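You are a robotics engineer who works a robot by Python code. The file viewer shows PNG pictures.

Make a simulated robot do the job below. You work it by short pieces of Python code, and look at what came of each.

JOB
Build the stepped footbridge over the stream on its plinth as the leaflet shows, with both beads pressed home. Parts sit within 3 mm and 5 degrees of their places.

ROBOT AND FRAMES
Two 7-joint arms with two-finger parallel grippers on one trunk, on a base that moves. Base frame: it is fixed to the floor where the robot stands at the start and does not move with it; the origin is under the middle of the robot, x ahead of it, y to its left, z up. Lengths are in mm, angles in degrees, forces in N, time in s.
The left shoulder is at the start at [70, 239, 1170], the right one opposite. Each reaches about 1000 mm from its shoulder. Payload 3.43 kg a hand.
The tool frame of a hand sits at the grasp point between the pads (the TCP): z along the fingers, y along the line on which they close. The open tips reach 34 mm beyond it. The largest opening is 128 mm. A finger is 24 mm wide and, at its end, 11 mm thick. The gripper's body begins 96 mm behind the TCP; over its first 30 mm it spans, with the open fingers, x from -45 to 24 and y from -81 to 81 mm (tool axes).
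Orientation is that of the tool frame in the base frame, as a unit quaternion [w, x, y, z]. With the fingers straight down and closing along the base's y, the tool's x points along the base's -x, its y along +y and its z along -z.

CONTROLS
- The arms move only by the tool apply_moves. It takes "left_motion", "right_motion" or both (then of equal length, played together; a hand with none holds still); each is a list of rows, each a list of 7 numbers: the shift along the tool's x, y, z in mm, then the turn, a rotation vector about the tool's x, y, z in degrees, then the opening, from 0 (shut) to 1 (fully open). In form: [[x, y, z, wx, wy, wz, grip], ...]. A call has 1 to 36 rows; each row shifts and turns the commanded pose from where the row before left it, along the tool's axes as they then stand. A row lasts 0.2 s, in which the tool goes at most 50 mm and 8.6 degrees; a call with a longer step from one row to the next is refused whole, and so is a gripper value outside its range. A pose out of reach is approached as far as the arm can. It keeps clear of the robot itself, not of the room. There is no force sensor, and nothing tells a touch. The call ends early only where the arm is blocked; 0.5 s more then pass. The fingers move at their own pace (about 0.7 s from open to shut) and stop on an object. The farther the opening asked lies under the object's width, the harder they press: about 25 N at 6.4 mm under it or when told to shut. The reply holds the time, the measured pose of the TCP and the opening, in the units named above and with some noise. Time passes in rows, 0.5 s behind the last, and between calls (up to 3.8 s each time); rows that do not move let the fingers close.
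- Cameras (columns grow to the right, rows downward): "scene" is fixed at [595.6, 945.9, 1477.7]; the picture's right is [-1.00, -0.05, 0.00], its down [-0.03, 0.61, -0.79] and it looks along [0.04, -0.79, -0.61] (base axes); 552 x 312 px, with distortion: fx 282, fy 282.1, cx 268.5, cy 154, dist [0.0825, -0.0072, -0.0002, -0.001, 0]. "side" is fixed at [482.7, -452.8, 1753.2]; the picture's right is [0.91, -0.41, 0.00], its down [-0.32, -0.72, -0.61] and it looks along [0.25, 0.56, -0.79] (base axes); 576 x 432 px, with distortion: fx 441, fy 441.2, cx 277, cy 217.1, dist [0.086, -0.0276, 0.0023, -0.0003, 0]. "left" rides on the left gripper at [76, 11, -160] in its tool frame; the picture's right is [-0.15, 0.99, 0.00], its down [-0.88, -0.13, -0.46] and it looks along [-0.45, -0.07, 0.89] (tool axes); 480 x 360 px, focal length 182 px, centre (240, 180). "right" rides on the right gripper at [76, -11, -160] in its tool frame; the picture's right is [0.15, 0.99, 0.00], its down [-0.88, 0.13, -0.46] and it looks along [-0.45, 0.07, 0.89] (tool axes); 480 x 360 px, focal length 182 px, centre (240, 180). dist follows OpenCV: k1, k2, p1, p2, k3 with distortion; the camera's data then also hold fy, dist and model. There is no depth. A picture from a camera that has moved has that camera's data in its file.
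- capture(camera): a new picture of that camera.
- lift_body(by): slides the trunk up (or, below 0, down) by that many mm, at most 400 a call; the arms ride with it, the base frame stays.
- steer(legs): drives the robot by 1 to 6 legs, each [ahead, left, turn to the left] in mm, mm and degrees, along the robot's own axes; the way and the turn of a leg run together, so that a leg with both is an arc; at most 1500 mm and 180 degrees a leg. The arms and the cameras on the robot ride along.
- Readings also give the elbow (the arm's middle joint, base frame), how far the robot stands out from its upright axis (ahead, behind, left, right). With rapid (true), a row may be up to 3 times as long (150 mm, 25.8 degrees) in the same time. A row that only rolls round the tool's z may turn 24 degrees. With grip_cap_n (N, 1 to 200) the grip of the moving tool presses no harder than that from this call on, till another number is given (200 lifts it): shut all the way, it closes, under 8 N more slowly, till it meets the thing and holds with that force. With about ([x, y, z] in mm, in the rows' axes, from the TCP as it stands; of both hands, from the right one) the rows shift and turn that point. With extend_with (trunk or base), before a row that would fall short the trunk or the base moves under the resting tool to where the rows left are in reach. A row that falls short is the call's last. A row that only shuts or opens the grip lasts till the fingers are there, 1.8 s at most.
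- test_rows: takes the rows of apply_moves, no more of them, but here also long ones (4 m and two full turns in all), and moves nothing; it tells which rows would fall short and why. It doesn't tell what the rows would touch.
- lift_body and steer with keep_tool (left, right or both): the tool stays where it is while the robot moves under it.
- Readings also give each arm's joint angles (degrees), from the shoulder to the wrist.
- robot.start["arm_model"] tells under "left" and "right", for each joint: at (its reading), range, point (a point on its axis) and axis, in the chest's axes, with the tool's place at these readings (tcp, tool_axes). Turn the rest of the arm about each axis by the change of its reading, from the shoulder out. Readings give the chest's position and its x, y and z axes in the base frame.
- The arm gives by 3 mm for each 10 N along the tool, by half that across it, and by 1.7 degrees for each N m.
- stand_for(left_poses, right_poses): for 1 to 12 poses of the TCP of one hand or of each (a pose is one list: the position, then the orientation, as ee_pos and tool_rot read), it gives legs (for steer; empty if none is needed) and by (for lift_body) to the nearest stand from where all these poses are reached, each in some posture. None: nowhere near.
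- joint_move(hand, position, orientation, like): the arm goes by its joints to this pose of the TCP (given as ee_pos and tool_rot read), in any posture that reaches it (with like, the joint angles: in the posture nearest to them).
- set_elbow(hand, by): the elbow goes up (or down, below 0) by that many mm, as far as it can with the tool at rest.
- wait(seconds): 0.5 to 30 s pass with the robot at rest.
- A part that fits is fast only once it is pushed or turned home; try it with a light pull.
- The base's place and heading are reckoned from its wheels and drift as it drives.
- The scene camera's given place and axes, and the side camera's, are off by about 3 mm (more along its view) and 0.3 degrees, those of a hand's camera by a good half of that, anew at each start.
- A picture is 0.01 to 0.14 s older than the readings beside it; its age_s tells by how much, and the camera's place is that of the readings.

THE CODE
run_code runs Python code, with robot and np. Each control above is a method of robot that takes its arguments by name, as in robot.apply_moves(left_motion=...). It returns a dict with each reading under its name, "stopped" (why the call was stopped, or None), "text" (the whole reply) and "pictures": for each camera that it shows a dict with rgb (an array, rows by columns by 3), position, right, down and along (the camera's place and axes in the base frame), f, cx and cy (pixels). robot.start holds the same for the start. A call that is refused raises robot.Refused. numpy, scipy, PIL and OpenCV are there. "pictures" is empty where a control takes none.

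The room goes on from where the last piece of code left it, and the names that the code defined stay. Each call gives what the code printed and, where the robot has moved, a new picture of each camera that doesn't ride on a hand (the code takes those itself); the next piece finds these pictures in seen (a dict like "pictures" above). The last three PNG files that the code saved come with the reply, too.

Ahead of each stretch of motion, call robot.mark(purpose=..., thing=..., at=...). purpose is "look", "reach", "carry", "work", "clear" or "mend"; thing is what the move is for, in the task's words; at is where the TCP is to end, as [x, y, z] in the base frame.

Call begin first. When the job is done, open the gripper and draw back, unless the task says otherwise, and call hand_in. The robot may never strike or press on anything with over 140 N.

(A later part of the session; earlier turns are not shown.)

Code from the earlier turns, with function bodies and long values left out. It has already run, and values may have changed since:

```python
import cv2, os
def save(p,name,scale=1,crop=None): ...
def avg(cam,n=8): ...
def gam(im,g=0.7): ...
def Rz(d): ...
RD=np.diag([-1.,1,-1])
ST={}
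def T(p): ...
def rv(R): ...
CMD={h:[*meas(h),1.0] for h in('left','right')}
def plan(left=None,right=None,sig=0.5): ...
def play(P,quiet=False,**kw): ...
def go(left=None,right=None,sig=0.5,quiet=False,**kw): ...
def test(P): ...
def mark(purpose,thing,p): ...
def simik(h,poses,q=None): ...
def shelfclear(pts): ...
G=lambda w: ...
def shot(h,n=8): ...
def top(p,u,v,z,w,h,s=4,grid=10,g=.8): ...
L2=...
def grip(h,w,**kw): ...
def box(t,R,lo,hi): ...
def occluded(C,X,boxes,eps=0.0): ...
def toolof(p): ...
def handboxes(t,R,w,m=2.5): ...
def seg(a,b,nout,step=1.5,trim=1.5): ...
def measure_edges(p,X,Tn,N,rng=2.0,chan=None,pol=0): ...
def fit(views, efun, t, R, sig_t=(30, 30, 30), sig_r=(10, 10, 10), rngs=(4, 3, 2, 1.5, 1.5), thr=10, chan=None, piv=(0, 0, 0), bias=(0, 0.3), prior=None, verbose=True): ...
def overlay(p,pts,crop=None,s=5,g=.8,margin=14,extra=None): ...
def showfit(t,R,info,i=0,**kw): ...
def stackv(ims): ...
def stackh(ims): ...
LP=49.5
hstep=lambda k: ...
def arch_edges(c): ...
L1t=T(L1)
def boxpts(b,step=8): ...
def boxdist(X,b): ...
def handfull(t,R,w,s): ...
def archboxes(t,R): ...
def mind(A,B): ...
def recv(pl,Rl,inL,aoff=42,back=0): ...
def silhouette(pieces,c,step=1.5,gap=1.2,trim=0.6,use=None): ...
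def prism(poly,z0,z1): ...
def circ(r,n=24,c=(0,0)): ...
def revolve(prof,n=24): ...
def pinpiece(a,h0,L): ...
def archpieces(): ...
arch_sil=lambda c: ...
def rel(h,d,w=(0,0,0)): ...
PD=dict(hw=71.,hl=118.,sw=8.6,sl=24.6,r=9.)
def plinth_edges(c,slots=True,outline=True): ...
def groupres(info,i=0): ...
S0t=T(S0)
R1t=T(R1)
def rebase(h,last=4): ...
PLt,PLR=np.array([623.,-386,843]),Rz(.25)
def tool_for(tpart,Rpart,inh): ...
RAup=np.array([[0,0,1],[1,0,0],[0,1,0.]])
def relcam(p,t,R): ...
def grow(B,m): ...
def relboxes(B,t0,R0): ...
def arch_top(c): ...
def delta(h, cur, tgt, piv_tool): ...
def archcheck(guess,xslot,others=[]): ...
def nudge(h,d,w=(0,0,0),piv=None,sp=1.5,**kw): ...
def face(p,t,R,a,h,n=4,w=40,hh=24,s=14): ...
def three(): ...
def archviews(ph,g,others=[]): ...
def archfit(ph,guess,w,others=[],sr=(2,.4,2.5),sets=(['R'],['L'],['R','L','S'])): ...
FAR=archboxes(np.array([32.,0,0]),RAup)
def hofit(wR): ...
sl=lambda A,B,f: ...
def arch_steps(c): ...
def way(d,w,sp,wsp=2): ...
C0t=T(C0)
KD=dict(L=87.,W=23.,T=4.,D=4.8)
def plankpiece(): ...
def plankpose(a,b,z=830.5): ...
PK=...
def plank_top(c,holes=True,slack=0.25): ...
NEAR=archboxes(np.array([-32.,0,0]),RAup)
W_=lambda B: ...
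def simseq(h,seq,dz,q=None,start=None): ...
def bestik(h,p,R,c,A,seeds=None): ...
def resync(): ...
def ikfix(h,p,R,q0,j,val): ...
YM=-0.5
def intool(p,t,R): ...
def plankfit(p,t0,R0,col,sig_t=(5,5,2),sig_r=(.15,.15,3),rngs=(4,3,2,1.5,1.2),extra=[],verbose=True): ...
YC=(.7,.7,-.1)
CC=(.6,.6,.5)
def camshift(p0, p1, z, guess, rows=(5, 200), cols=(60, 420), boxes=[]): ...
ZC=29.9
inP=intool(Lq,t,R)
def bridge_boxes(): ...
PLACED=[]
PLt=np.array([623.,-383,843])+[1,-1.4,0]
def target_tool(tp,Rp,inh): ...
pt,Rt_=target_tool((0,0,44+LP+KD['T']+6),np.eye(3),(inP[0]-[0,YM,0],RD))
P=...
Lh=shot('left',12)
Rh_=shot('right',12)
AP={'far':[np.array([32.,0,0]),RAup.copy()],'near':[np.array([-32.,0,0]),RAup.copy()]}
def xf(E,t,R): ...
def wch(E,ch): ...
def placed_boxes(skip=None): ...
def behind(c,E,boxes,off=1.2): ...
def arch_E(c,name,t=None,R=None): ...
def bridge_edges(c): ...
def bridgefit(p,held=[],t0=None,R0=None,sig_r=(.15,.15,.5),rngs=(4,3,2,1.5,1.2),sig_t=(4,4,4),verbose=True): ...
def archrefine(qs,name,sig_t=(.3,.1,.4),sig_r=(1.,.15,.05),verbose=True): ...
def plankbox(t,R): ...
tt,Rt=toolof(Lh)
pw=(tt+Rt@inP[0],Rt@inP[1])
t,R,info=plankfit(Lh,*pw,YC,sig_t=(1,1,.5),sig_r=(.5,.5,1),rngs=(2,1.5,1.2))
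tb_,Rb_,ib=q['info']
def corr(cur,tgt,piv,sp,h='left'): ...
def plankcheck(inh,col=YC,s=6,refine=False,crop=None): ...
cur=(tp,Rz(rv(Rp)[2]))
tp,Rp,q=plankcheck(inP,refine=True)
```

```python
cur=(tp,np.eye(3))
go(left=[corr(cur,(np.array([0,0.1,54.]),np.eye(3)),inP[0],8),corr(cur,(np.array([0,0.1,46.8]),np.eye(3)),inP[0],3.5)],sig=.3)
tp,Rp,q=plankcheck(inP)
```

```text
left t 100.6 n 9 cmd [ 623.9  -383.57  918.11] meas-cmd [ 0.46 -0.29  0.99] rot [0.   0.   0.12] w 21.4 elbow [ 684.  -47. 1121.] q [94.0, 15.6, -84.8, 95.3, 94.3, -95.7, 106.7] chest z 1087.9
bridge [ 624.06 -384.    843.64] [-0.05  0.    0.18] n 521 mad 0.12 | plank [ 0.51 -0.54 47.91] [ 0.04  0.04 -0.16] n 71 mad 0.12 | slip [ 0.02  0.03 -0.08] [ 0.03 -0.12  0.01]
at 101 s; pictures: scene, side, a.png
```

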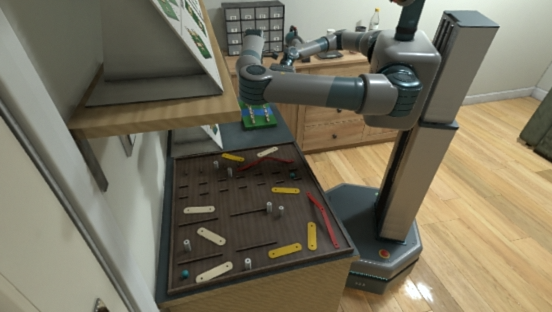

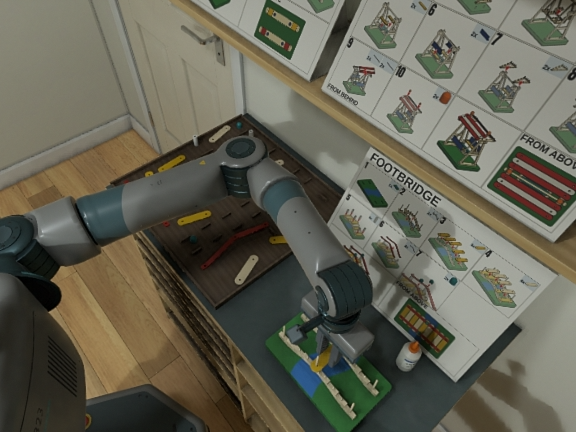

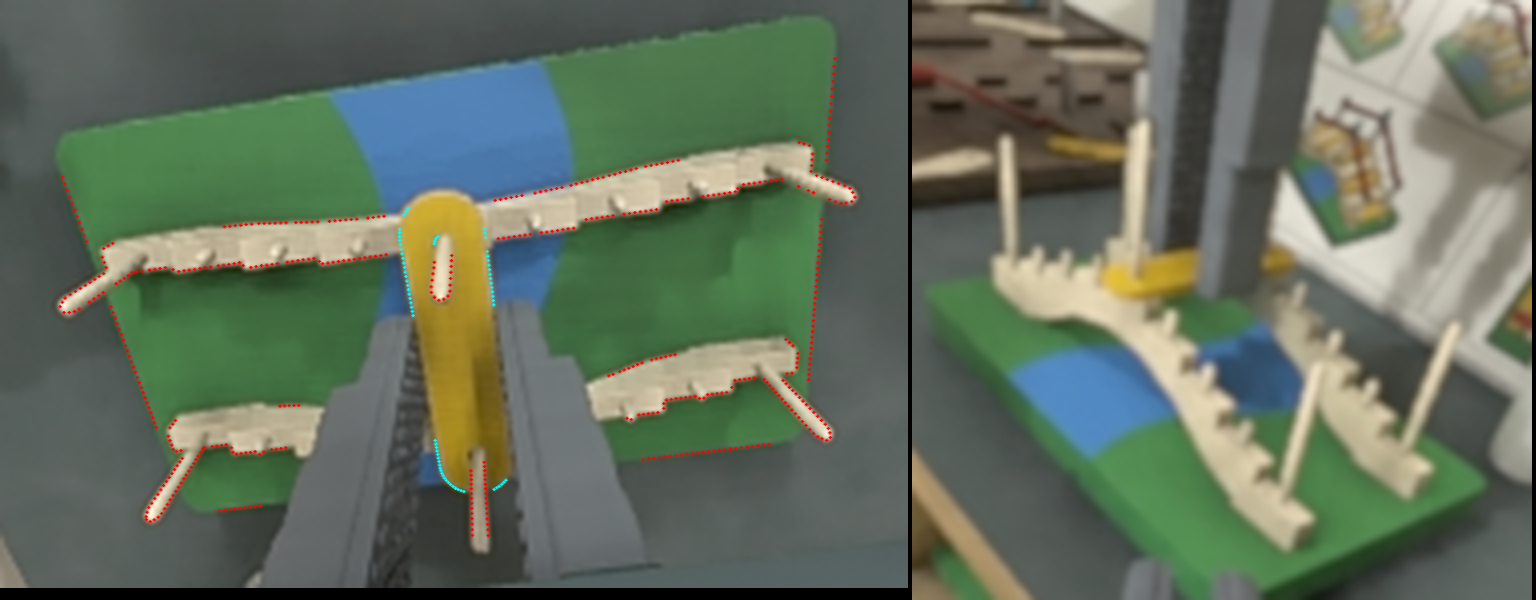

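```python
KD['T']=4.
def add_plank(k,col): 
    t=np.array([0,24.*k,hstep(k)+4.]); PLACED.append(dict(name='plank%d'%k,t=t,R=np.eye(3),boxes=plankbox(t,np.eye(3)),edges=lambda c:plank_top(c,False),col=col))
add_plank(0,(.7,.5,-.5))
OFF=np.array([-2.3,2.3,0.3])
def safe(P,h='left',minshelf=15):
    o=simik(h,P[h]); sc=min(shelfclear(x[1]) for x in o); tx=test(P)
    ok=sc>minshelf and 'every row' in tx
    if not ok: print('NOT SAFE',sc,tx)
    return ok
def leave(wopen,up,thing):
    # open, rise; returns the way points to go on with
    p=CMD['left'][0]; mark('clear',thing,p+[0,0,up]); go(left=[(p+[0,0,.6],None,G(wopen),3)],sig=.1,quiet=True)
    return [(p+[0,0,up*.3],None,None,14),(p+[0,0,up],None,None,30)]
def pick_plank(name,col,want,wopen,wclose):
    # want: plank pose in the tool frame (xy, R) at the grip
    Lp=shot('left',8); t0,R0=PK[name]
    t,R,info=plankfit(Lp,t0+OFF,R0,col,sig_t=(5,5,.8)); a,B=intool(Lp,t,R)
    save(showfit(t,R,info,s=4,margin=30),'b.png')
    if info['n']<95 or info['mad']>.2 or np.linalg.norm((t-t0-OFF)[:2])>7: print('look again'); return None
    dy=rv(B@want[1].T)[2]; d=a-Rz(dy)@np.r_[want[0],0]-[0,0,ZC-.4]
    p2,Rg=rel('left',d,(0,0,dy)); p1=p2+[0,0,6]
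    go(left=[(p1,Rg,G(wopen),6),(p2,None,None,4)],sig=.3)
    Lp=shot('left',6); t,R,info=plankfit(Lp,t,R,col,sig_t=(3,3,.8)); a,B=intool(Lp,t,R)
    if info['n']<80 or info['mad']>.2 or np.linalg.norm(a[:2]-want[0])>2.2 or abs(a[2]-ZC)>1.3:
        save(showfit(t,R,info,s=4,margin=30),'b.png'); print('not in place',a); return None
    grip('left',wclose)
    Lp=shot('left',10); t,R,info=plankfit(Lp,t,R,col,sig_t=(3,3,.8),sig_r=(.5,.5,3)); save(showfit(t,R,info,s=4,margin=30),'b.png')
    inh=intool(Lp,t,R); print('held',inh[0],rv(inh[1]@want[1].T)); return inh
WANT_W=(np.array([0,YM]),RD)
def hover_for(name,want,z=876):
    t0,R0=PK[name]; Rt=R0@want[1].T; p=t0+OFF-Rt@np.r_[want[0]-[0,YM],0]; return np.r_[p[:2],z],Rt
ph,Rh=hover_for('Y4',WANT_W)
W=leave(32,38,'yellow plank')
P=plan(left=W+[((624,-290,958),None,None),(ph+[0,-25,42],Rh,G(34)),(ph,None,None,20)])
mark('reach','yellow plank',ph-[0,0,16])
inP=None
if safe(P): play(P); inP=pick_plank('Y4',YC,WANT_W,32,17)
```

```text
left t 105.3 n 18 cmd [628.95 119.8  876.  ] meas-cmd [ 0.13  0.26 -0.4 ] rot [0.03 0.11 0.16] w 33.8 elbow [ 492.  427. 1092.] q [82.9, 89.6, -78.1, 134.7, 93.3, -93.5, 53.3] chest z 1089.4
plank [628.87 119.91 831.02] [  0.    -0.01 -17.71] in tool [-0.08  0.4  46.35] n 185 mad 0.11 sd [0.3  0.07 0.62 0.15 0.15 0.17]
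left t 106.8 n 5 cmd [629.31 120.63 859.15] meas-cmd [-0.18 -0.06  0.65] rot [ 0.18  0.19 -0.03] w 31.7 elbow [ 487.  429. 1089.] q [80.9, 89.9, -79.3, 134.8, 91.1, -91.2, 53.0] chest z 1089.5
plank [628.87 120.18 831.16] [  0.    -0.   -17.71] in tool [-0.46 -0.74 30.01] n 184 mad 0.09 sd [0.3  0.07 0.59 0.15 0.15 0.16]
grip left t 107.5 w 21.0 meas-cmd [1.14 0.18 0.85] None
plank [629.76 120.51 830.87] [  0.03   0.14 -17.99] in tool [ 0.5  -0.4  28.94] n 104 mad 0.11 sd [0.39 0.12 0.68 0.5  0.45 0.21]
held [ 0.5  -0.4  28.94] [ 0.07 -0.06 -0.11]
at 108 s; pictures: scene, side, b.png
```

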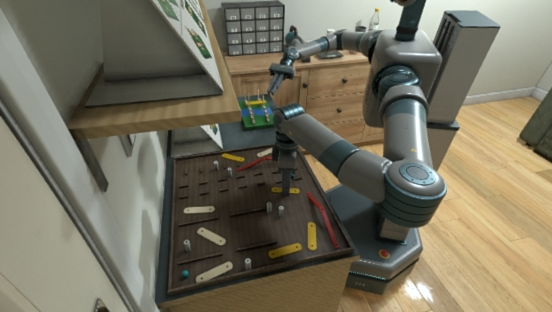

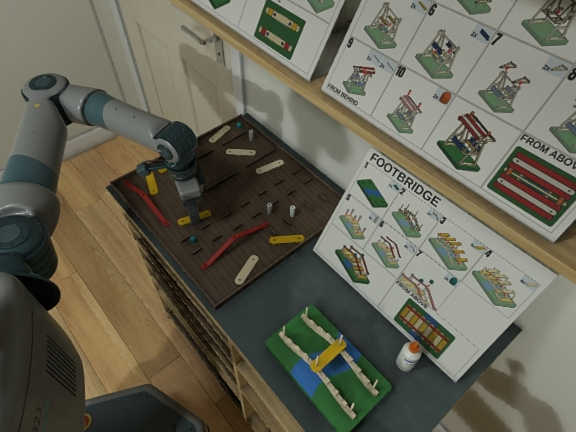

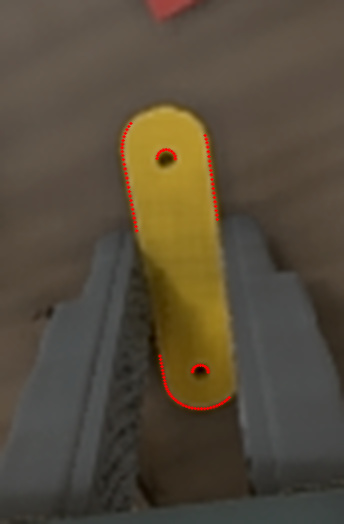

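```python
PLt=np.array([623.6,-383.2,843.5]); PLR=Rz(.17)
def carry(thing,inh,tp,Rp,heldboxes,cruise,lift=45,pre=None,minclear=4.5):
    pt,Rt_=target_tool(tp,Rp,inh); p=CMD['left'][0]
    W=[(p+[0,0,10],None,None,10),(p+[0,0,lift],None,None,30)]+(pre or [])
    W+=[((pt[0],-225,cruise),Rt_,None)]
    if cruise-pt[2]>10: W+=[((pt[0],pt[1]+12,cruise),None,None),(pt+[0,0,8],None,None,22),(pt,None,None,10)]
    else: W+=[((pt[0],pt[1]+12,cruise),None,None),(pt,None,None,12)]
    P=plan(left=W); BW=W_(bridge_boxes())
    # the arm lags and cuts corners: check a smoother copy too
    Ps=plan(left=W,sig=1.1)
    d=[min(mind(heldboxes(a+Ra@inh[0],Ra@inh[1])+handboxes(a,Ra,ST['left_width'],0)[1:],BW) for a,Ra,_ in X['left'] if a[1]<-150) for X in(P,Ps)]
    if min(d)<minclear or not safe(P): print('clearance',d); return False
    mark('carry',thing,pt); play(P); return True
if carry('yellow plank',inP,(0,-96,12+LP+4+6),np.eye(3),plankbox,987): tp,Rp,q=plankcheck(inP,refine=True)
```

```text
left t 112.4 n 22 cmd [ 624.41 -478.83  943.94] meas-cmd [-0.08 -0.25 -1.04] rot [0.06 0.03 0.08] w 21.0 elbow [ 644. -143. 1137.] q [96.4, 2.4, -84.5, 75.3, 94.7, -97.2, 99.7] chest z 1087.1
bridge [ 624.11 -383.11  842.97] [ 0.04 -0.    0.2 ] n 499 mad 0.14 | plank [ -0.35 -95.23  72.68] [ 0.16  0.27 -0.24] n 103 mad 0.11 | slip [-0.15  0.02  0.09] [0.   0.3  0.15]
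  far [31.99  0.15  0.01] [-0.   -0.12  0.02] n 176 mad 0.13 mid tip [31.8   0.16 93.51]
  near [-32.     0.08   0.01] [-0.    0.08 -0.03] n 180 mad 0.10 mid tip [-31.88   0.08  93.51]
at 112 s; pictures: scene, side, a.png
```

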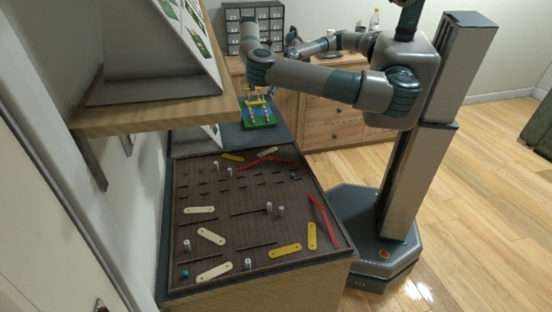

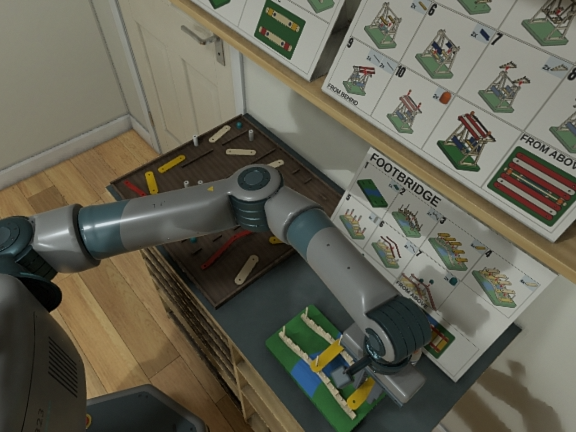

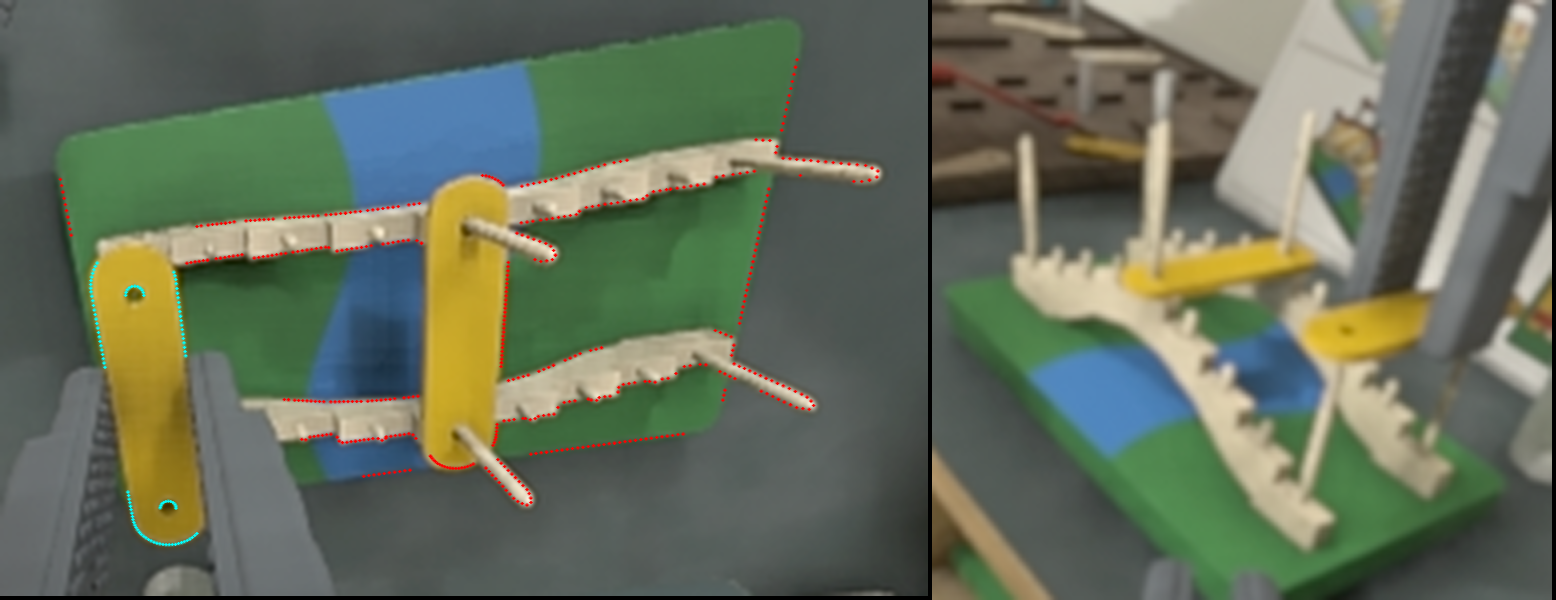

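```python
def thread(inh,tp,Rp,k,col=YC):
    v=24.*k+.05; long=k%4==0; ztip=hstep(k)+(LP if long else 8); zs=hstep(k)+4.
    I=np.eye(3); cur=(tp,Rz(rv(Rp)[2])); z1=ztip-2.5 if long else zs-1.0
    go(left=[corr(cur,(np.array([0,v,min(ztip+6.5,tp[2]-.5)]),I),inh[0],2.5),corr(cur,(np.array([0,v,z1]),I),inh[0],2.5)],sig=.25,quiet=True)
    tp,Rp,q=plankcheck(inh,col)
    if long:
        if tp[2]>z1+2.2 or np.abs(rv(Rp)[:2]).max()>1.2: print('held up'); return tp,Rp,False
        cur=(tp,I); xy=np.array([0,v])*.6+tp[:2]*.4
        go(left=[corr(cur,(np.r_[xy,zs+6],I),inh[0],8),corr(cur,(np.r_[xy,zs-1.0],I),inh[0],3.5)],sig=.3,quiet=True)
        tp,Rp,q=plankcheck(inh,col)
    return tp,Rp,bool(tp[2]<zs+1.0 and np.abs(rv(Rp)[:2]).max()<1.2)
tp,Rp,ok=thread(inP,tp,Rp,-4); print(ok)
```

```text
bridge [ 624.83 -385.62  842.3 ] [-0.02  0.01  0.18] n 518 mad 0.15 | plank [ -0.22 -95.25  59.42] [ 0.04 -0.14 -0.27] n 84 mad 0.09 | slip [ 0.17  0.01 -0.04] [ 0.01 -0.09  0.14]
bridge [ 623.95 -385.06  842.23] [ 0.09 -0.02  0.38] n 522 mad 0.19 | plank [ -0.55 -96.32  17.25] [-0.19 -0.21 -0.29] n 77 mad 0.12 | slip [ 0.23 -0.07 -0.09] [ 0.   -0.26  0.07]
False
at 116 s; pictures: scene, side, a.png
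```

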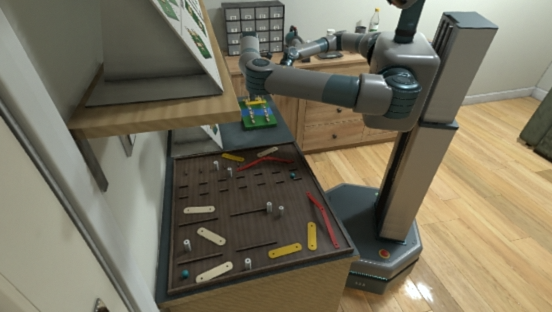

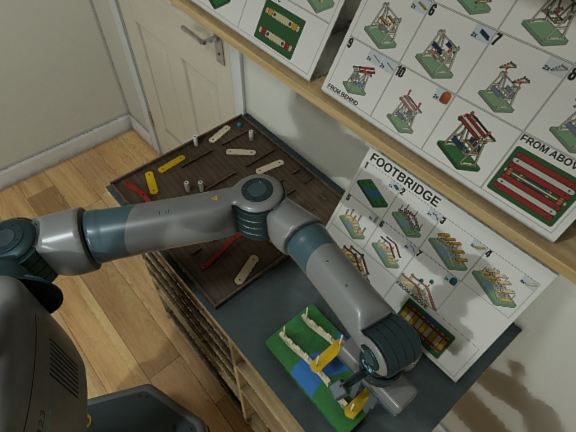

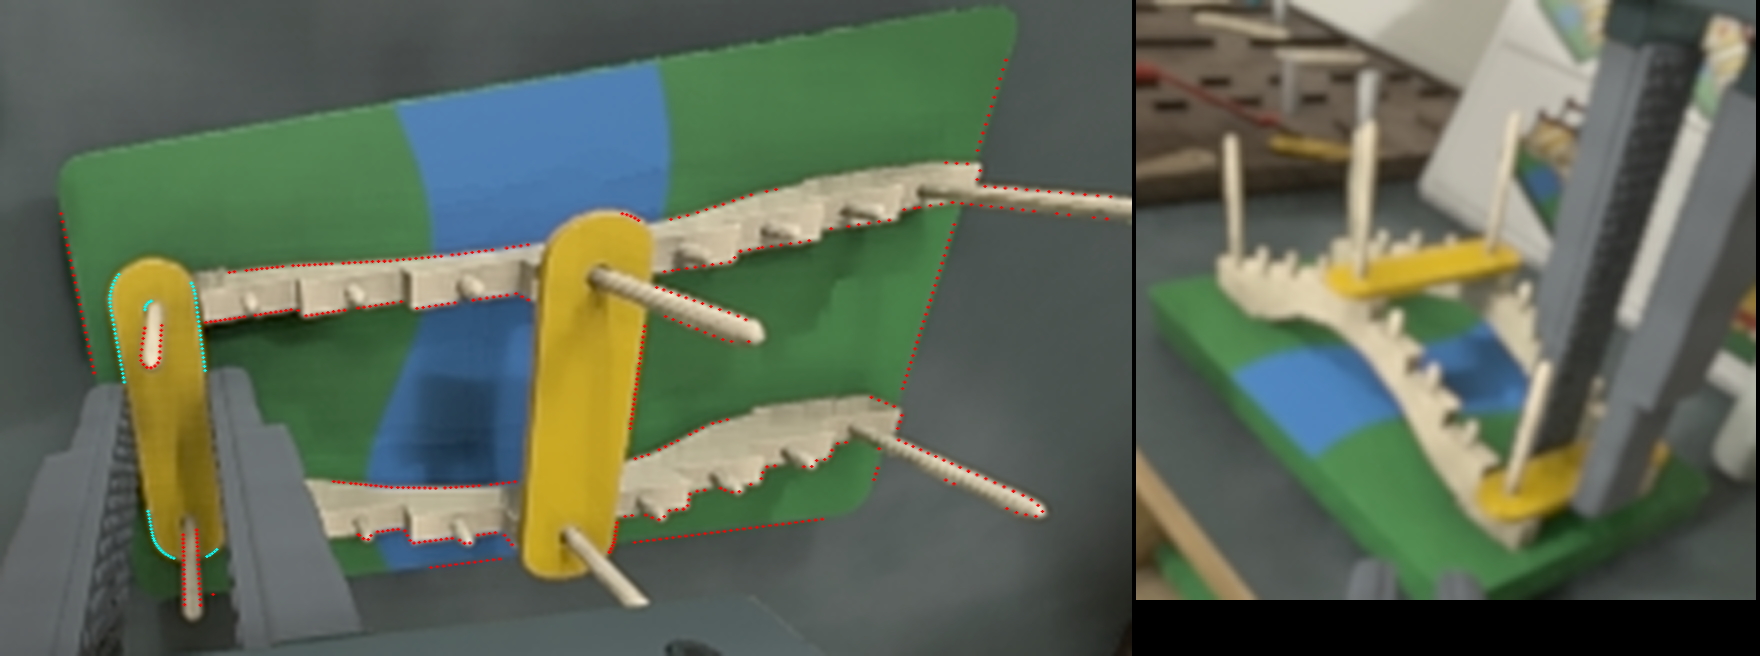

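```python
add_plank(-4,(.7,.5,-.5))
ph,Rh=hover_for('Y1',WANT_W)
W=leave(31,70,'yellow plank')
P=plan(left=W+[((624,-300,962),None,None),((680,230,935),None,None),(ph+[0,-12,42],Rh,G(32)),(ph,None,None,20)])
d=min(mind(handboxes(a,Ra,32,0)[1:],W_(bridge_boxes()[:-1])) for a,Ra,_ in P['left'] if a[1]<-200); print(d)
mark('reach','yellow plank',ph-[0,0,16])
inP=None
if d>5 and safe(P): play(P); inP=pick_plank('Y1',YC,WANT_W,30,17)
```

```text
15.048551231196267
left t 123.5 n 27 cmd [690.95 328.3  876.  ] meas-cmd [1.5  0.26 1.  ] rot [0.14 0.21 0.19] w 31.1 elbow [ 385.  471. 1082.] q [88.9, 104.6, -82.7, 109.4, 92.3, -95.9, 34.6] chest z 1072.9
plank [691.07 329.48 830.85] [ 0.   -0.    4.05] in tool [ 0.05  0.64 46.59] n 185 mad 0.10 sd [0.3  0.07 0.62 0.15 0.15 0.16]
left t 125.0 n 5 cmd [690.83 329.43 858.91] meas-cmd [ 0.73 -0.72  1.29] rot [ 0.01  0.11 -0.04] w 31.1 elbow [ 385.  473. 1079.] q [87.7, 104.9, -84.5, 109.3, 91.7, -92.8, 34.7] chest z 1073.0
plank [691.32 329.37 830.62] [0.   0.01 4.34] in tool [ 0.85 -0.07 28.69] n 184 mad 0.11 sd [0.36 0.07 0.65 0.15 0.15 0.16]
grip left t 125.7 w 21.2 meas-cmd [ 0.83 -0.75  1.29] None
plank [691.78 328.96 830.33] [-0.01  0.19  4.13] in tool [ 0.45 -0.45 29.01] n 103 mad 0.11 sd [0.33 0.11 0.65 0.5  0.43 0.2 ]
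held [ 0.45 -0.45 29.01] [0.02 0.15 0.  ]
at 126 s; pictures: scene, side, b.png
```

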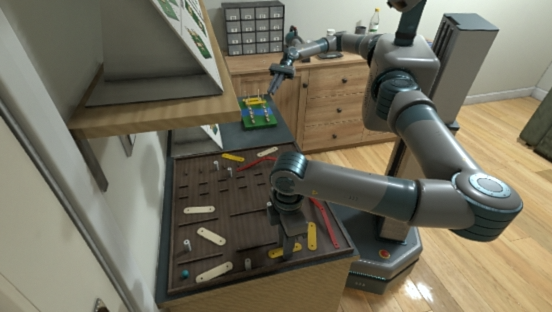

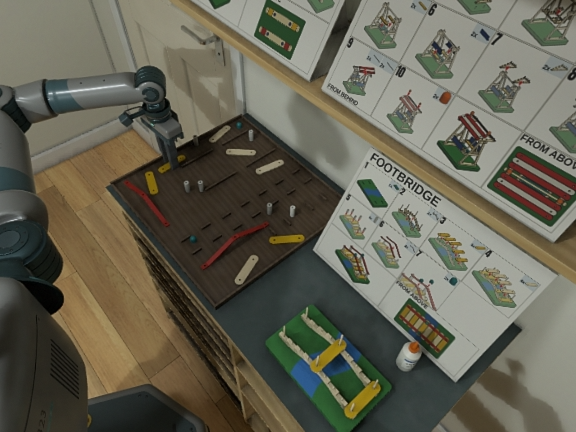

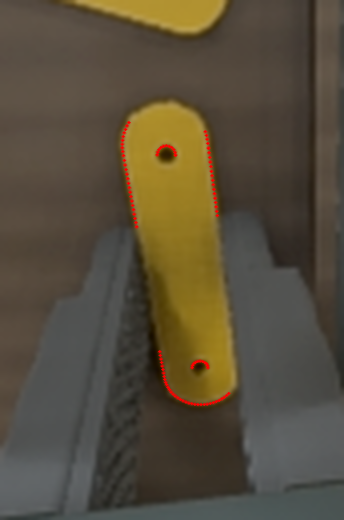

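```python
ok=False
if carry('yellow plank',inP,(0,96,12+LP+4+6),np.eye(3),plankbox,953,lift=52):
    tp,Rp,q=plankcheck(inP,refine=True)
    if np.linalg.norm(tp[:2]-[0,96])<3 and abs(tp[2]-71.5)<2.5: tp,Rp,ok=thread(inP,tp,Rp,4)
print(ok)
```

```text
left t 131.3 n 21 cmd [ 623.69 -286.76  944.01] meas-cmd [-0.34  0.29  1.49] rot [0.11 0.24 0.08] w 21.2 elbow [ 698.   38. 1115.] q [95.2, 27.4, -79.3, 108.7, 98.7, -100.8, 109.0] chest z 1073.6
bridge [ 623.42 -384.    841.91] [ 0.1  -0.08  0.23] n 511 mad 0.12 | plank [ 0.02 97.35 74.19] [ 0.05  0.52 -0.16] n 99 mad 0.10 | slip [-0.19 -0.02  0.09] [0.02 0.29 0.14]
  far [31.95 -0.1   0.01] [-0.    0.01 -0.05] n 131 mad 0.11 mid tip [31.97 -0.09 93.51]
  near [-31.94   0.04   0.  ] [-0.   -0.05  0.03] n 164 mad 0.10 mid tip [-32.03   0.04  93.5 ]
False
at 131 s; pictures: scene, side, a.png
```

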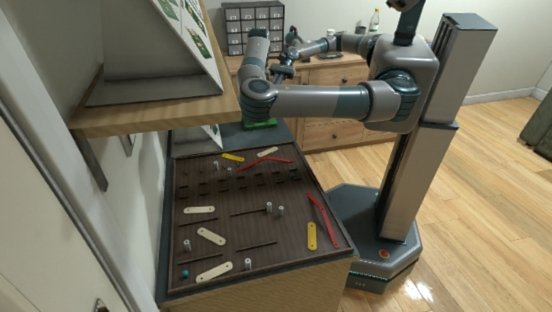

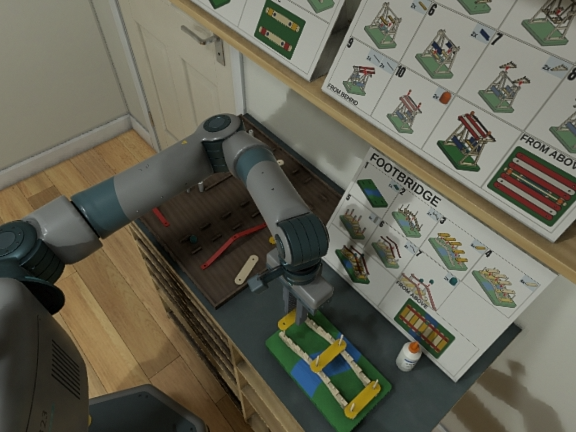

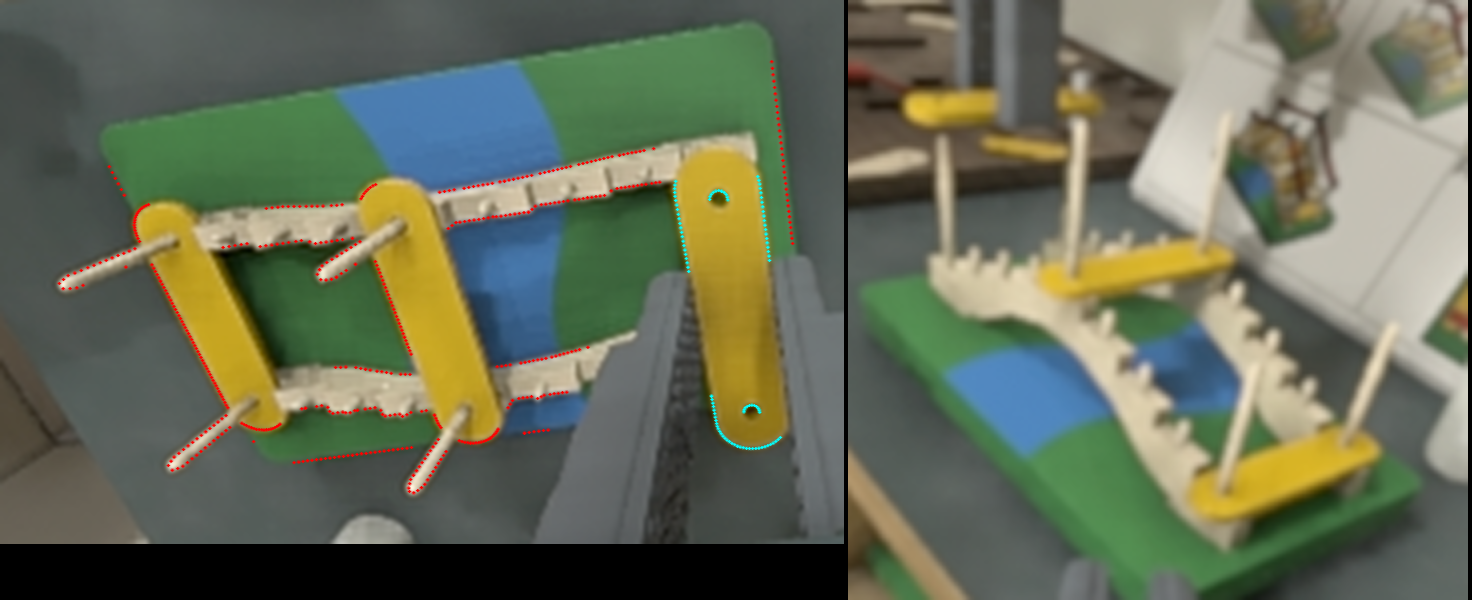

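```python
tp,Rp,ok=thread(inP,tp,Rp,4); print(ok)
```

```text
bridge [ 623.29 -384.48  842.58] [0.06 0.07 0.2 ] n 516 mad 0.12 | plank [ 0.06 95.73 58.77] [ 0.03  0.14 -0.17] n 81 mad 0.10 | slip [ 0.1  -0.04 -0.04] [ 0.02 -0.06  0.17]
bridge [ 622.5  -385.43  842.38] [-0.    0.08  0.29] n 501 mad 0.15 | plank [-0.98 96.19 16.27] [-0.04 -0.07 -0.19] n 85 mad 0.21 | slip [ 0.34  0.12 -0.14] [ 0.02 -0.29  0.11]
True
at 135 s; pictures: scene, side, a.png
```

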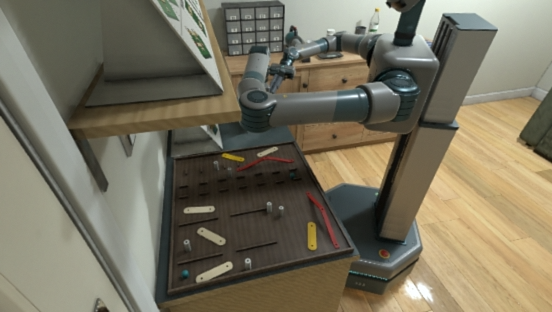

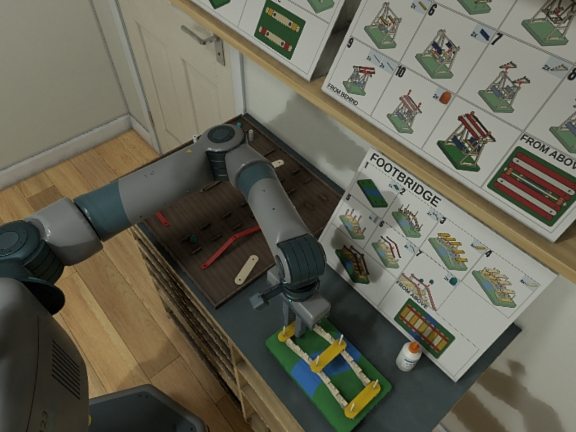

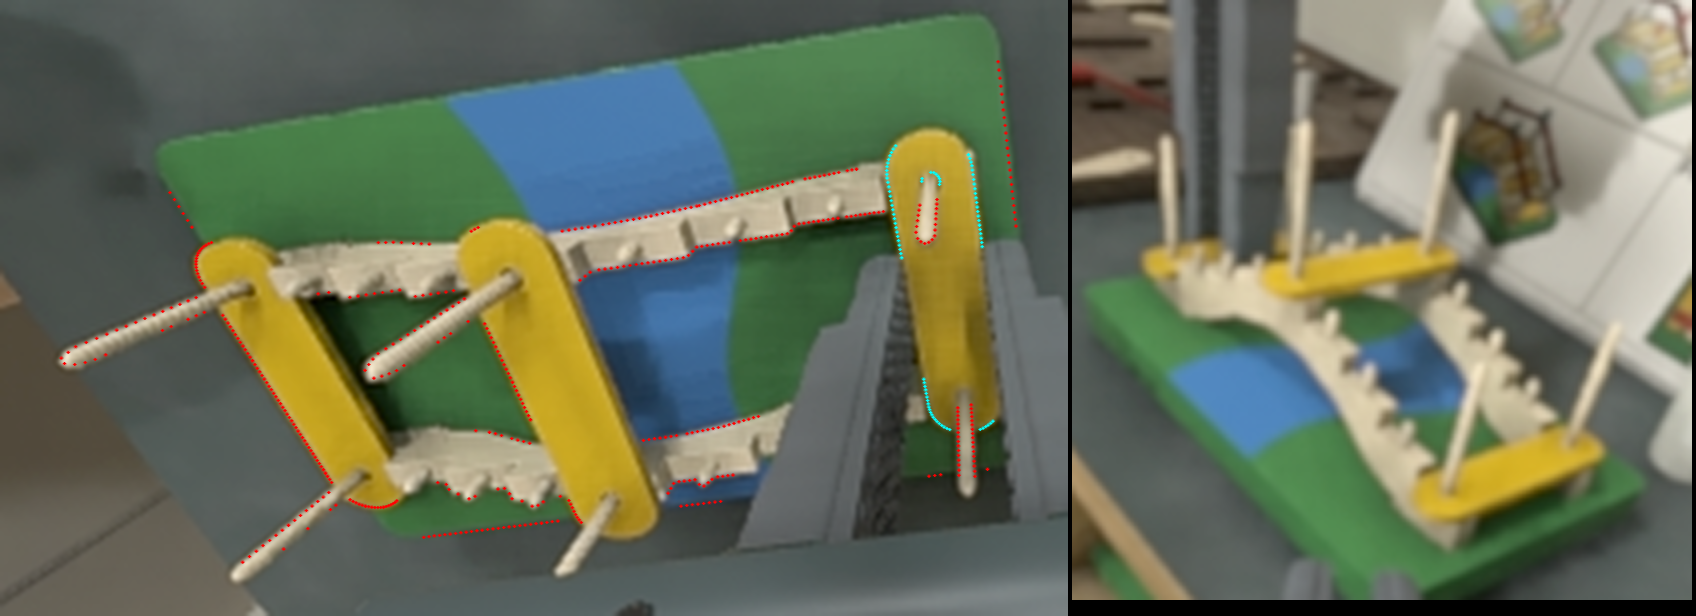

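```python
add_plank(4,(.7,.5,-.5))
ph,Rh=hover_for('Y2',WANT_W)
W=leave(31,25,'yellow plank')
P=plan(left=W+[((624,-225,925),None,None),((615,200,930),sl(CMD['left'][1],Rh,.85),None),(ph+[0,-12,42],Rh,G(32)),(ph,None,None,20)])
d=min(mind(handboxes(a,Ra,32,0)[1:],W_(bridge_boxes()[:-1])) for a,Ra,_ in P['left'] if a[1]<-200); print(d)
mark('reach','yellow plank',ph-[0,0,16])
inP=None
if d>5 and safe(P): play(P); inP=pick_plank('Y2',YC,WANT_W,31,17)
if inP is not None and 19<ST['left_width']<23:
    if carry('yellow plank',inP,(0,-48,28+8+4+4),np.eye(3),plankbox,987,lift=52): tp,Rp,q=plankcheck(inP,refine=True)
```

```text
15.518069504733877
left t 140.1 n 20 cmd [608.2 301.8 876. ] meas-cmd [-0.09  1.31  1.1 ] rot [ 0.31  0.16 -0.06] w 31.2 elbow [ 326.  485. 1080.] q [87.5, 113.0, -80.5, 125.0, 94.8, -95.5, 109.5] chest z 1067.5
plank [608.52 300.98 830.88] [-0.    0.   70.59] in tool [ 1.78 -1.91 46.68] n 185 mad 0.11 sd [0.29 0.08 0.62 0.15 0.15 0.17]
left t 142.0 n 5 cmd [608.96 299.66 858.82] meas-cmd [2.07 0.93 2.18] rot [ 0.31  0.16 -0.09] w 31.2 elbow [ 326.  485. 1081.] q [86.5, 112.8, -82.8, 125.4, 93.3, -92.7, 109.4] chest z 1067.5
plank [609.39 301.64 830.8 ] [-0.01  0.01 70.52] in tool [-0.32  0.46 30.09] n 183 mad 0.10 sd [0.34 0.08 0.61 0.15 0.15 0.16]
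grip left t 143.2 w 21.1 meas-cmd [ 0.09 -0.47  1.68] None
plank [610.37 300.98 830.96] [-0.01 -0.   70.39] in tool [-1.94 -0.49 30.28] n 100 mad 0.09 sd [0.31 0.12 0.63 0.5  0.42 0.21]
held [-1.94 -0.49 30.28] [-0.02  0.32  0.04]
clearance [np.float64(4.123105625617646), np.float64(4.123105625617646)]
at 143 s; pictures: scene, side, b.png
```

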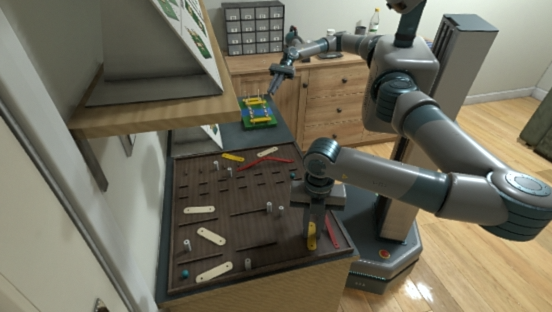

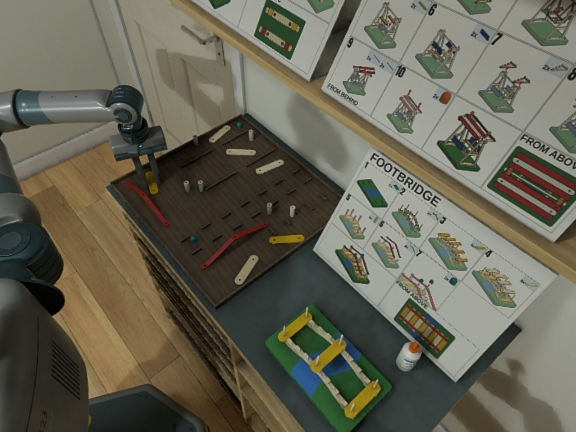

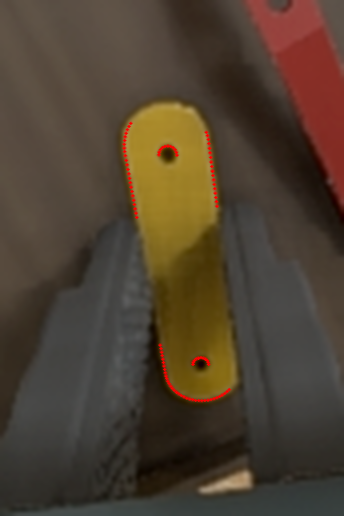

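```python
if carry('yellow plank',inP,(0,-48,28+8+4+5),np.eye(3),plankbox,987,lift=52): tp,Rp,q=plankcheck(inP,refine=True)
```

```text
left t 149.7 n 26 cmd [ 621.63 -430.71  918.76] meas-cmd [0.44 0.21 1.54] rot [-0.03 -0.02 -0.07] w 21.1 elbow [ 664.  -93. 1129.] q [98.1, 9.4, -87.5, 86.5, 97.2, -94.2, 103.7] chest z 1067.4
bridge [ 622.87 -384.42  843.61] [-0.02  0.11  0.39] n 482 mad 0.15 | plank [  0.08 -46.38  46.58] [-0.01 -0.05 -0.34] n 95 mad 0.11 | slip [ 0.13 -0.05 -0.05] [ 0.06 -0.01 -0.08]
  far [32.    0.09  0.01] [ 0.   -0.25 -0.  ] n 90 mad 0.11 mid tip [31.59  0.09 93.51]
  near [-31.88   0.15   0.  ] [ 0.   -0.06 -0.06] n 133 mad 0.10 mid tip [-31.99   0.15  93.5 ]
at 150 s; pictures: scene, side, a.png
```

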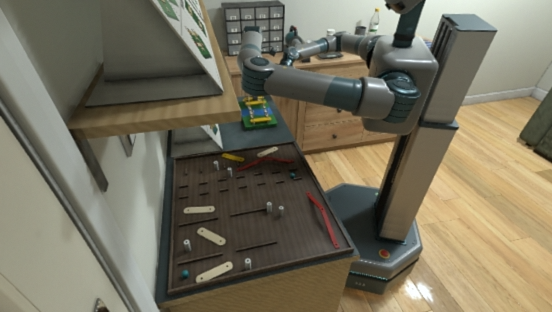

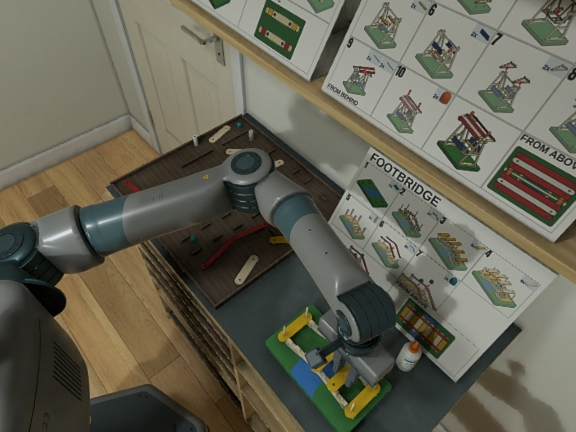

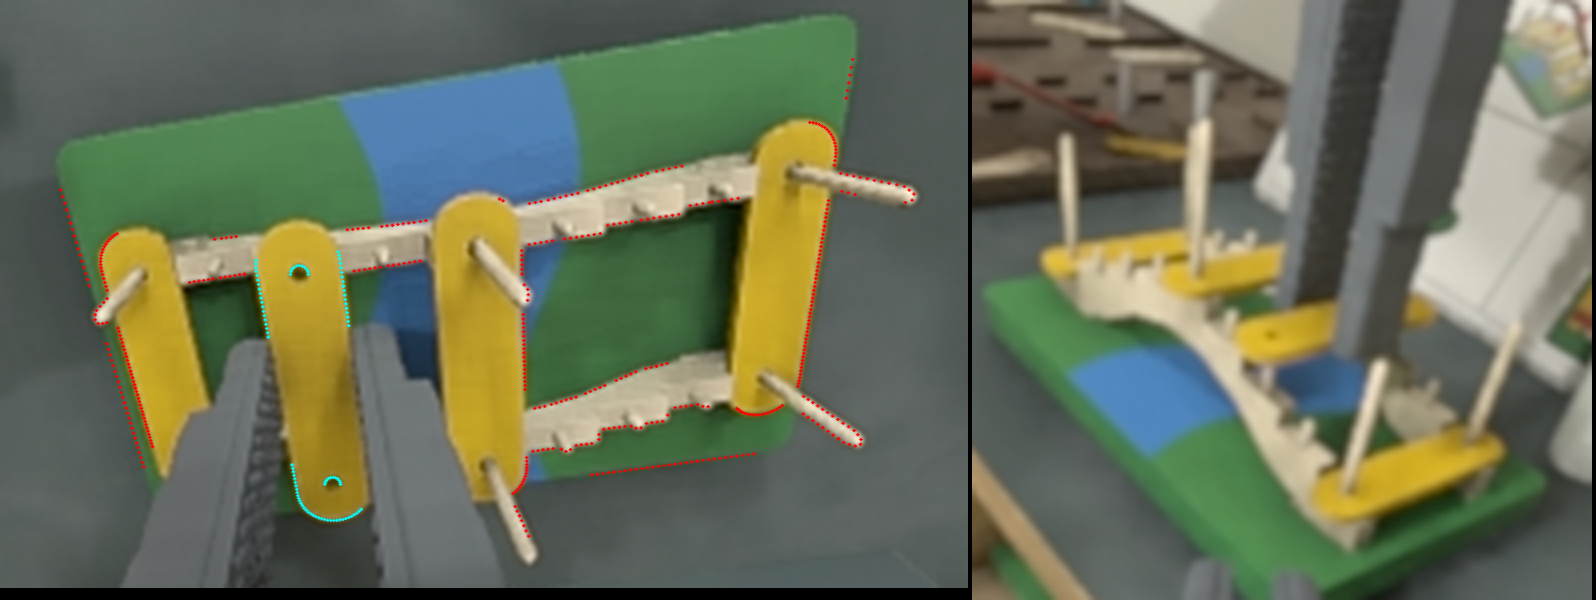

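```python
tp,Rp,ok=thread(inP,tp+[0,.25,0],Rp,-2); print(ok)
```

```text
bridge [ 622.63 -384.79  842.77] [-0.06  0.08  0.43] n 476 mad 0.14 | plank [ -0.38 -48.21  32.7 ] [ 0.03 -0.5   0.16] n 98 mad 0.13 | slip [ 0.41 -0.09 -0.14] [ 0.03 -0.4  -0.16]
True
at 152 s; pictures: scene, side, a.png
```

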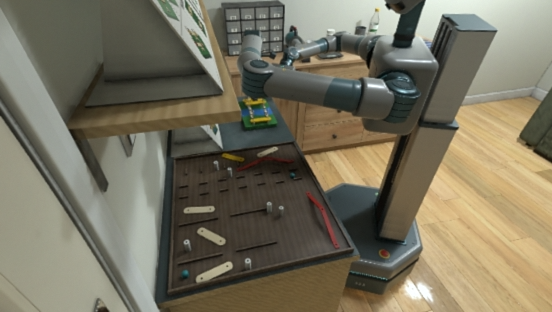

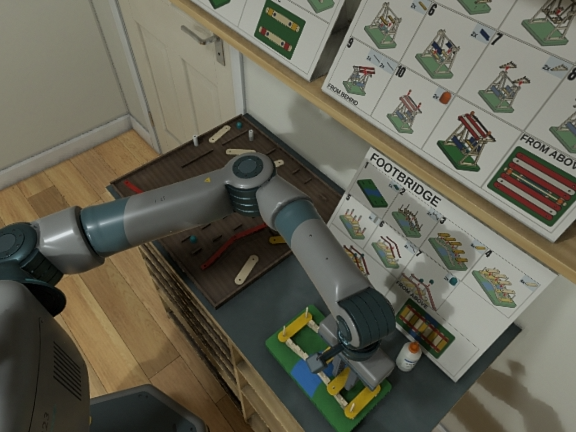

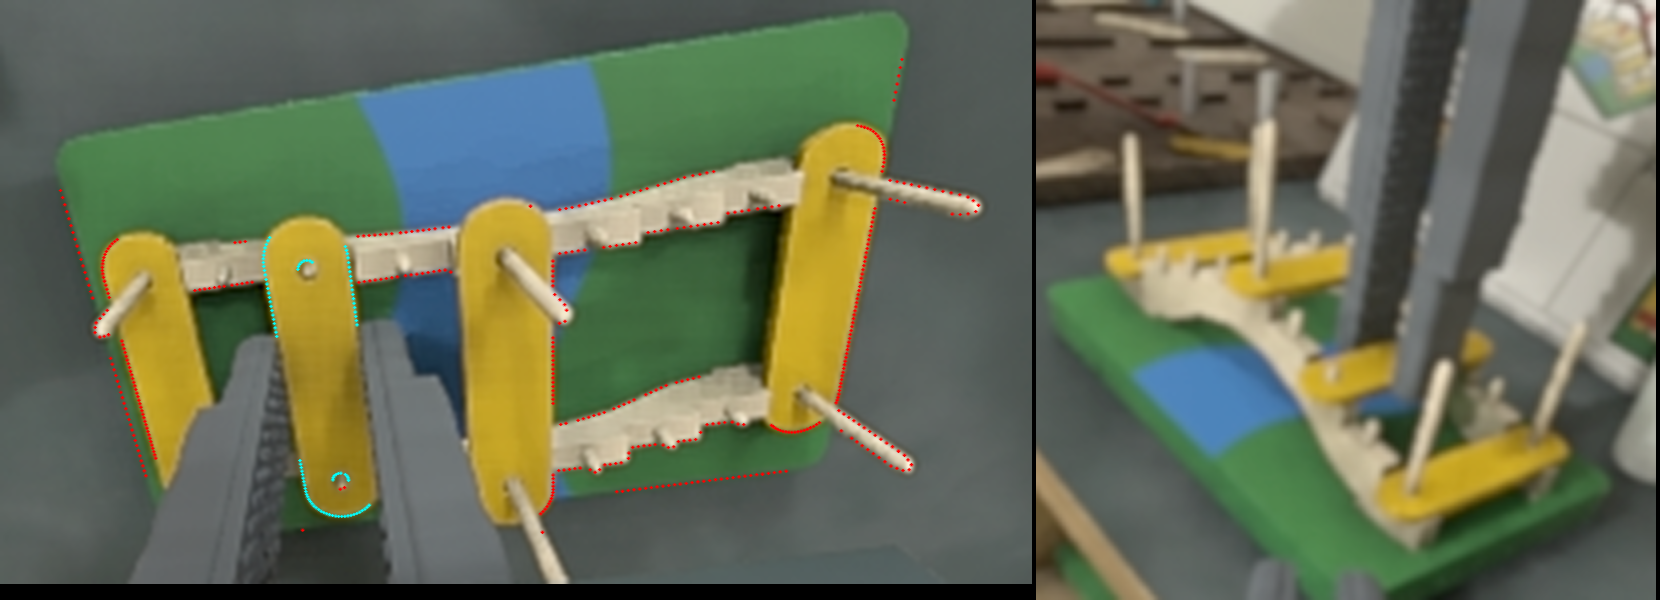

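```python
add_plank(-2,(.7,.5,-.5))
def foot(p,tplank,Rplank,want,w,z=833,size=150,s=4):
    Rt=Rplank@want[1].T; o=tplank-Rt@np.r_[want[0]-[0,YM],0]; im=top(p,tplank[0],tplank[1],z,size,size,s,10,.55)
    for sg in(-1,1):
        c=np.array([[x,sg*y,0] for x,y in((-12,w/2),(12,w/2),(12,w/2+11),(-12,w/2+11))])@Rt.T+o
        cv2.polylines(im,[np.c_[(size/2-(c[:,1]-tplank[1]))*s,(size/2-(c[:,0]-tplank[0]))*s].astype(np.int32)],True,(255,0,255),1,cv2.LINE_AA)
    return im
def WL(theta,off,flip=1): # lengthwise: closing axis turned by theta from the plank's axis, plank centre at tool x=off
    return (np.array([off,YM]),(Rz(flip*90+theta)@RD).T)
Sx=T(avg('side',8))
W5=(np.array([-5,YM]),RD)
t5,R5_,_=plankfit(L2,PK['Y5'][0]+OFF,PK['Y5'][1],YC,sig_t=(5,5,.8))
t4,R4,_=plankfit(L1t,PK['C4'][0]+OFF,PK['C4'][1],CC,sig_t=(5,5,.8))
t3,R3,_=plankfit(S0t|dict(hand='left',w=0),PK['C3'][0],PK['C3'][1],CC,sig_t=(5,5,.8)) if False else (*PK['C3'],0)
ims=[foot(L1t,t5,R5_,W5,29),foot(L1t,t4,R4,WL(-9,0,-1),96),foot(C0t,*PK['C3'],WL(-5,0,-1),96),foot(L2,t5,R5_,W5,29),foot(R1t,t4,R4,WL(-9,0,-1),96),foot(S0t,*PK['C3'],WL(-5,0,-1),96)]
save(stackv([stackh(ims[:3]),stackh(ims[3:])]),'a.png')
```

```text
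plank [771.17 -89.21 830.7 ] [  0.    -0.   -36.01] in tool [158.51 -91.28  55.08] n 55 mad 0.11 sd [0.22 0.61 0.78 0.15 0.15 0.66]
plank [636.85 -92.12 830.58] [ 0.   -0.01 21.62] in tool [  80.93 -196.94  106.61] n 118 mad 0.08 sd [0.53 0.43 0.72 0.15 0.15 0.27]
at 152 s; pictures: a.png
```

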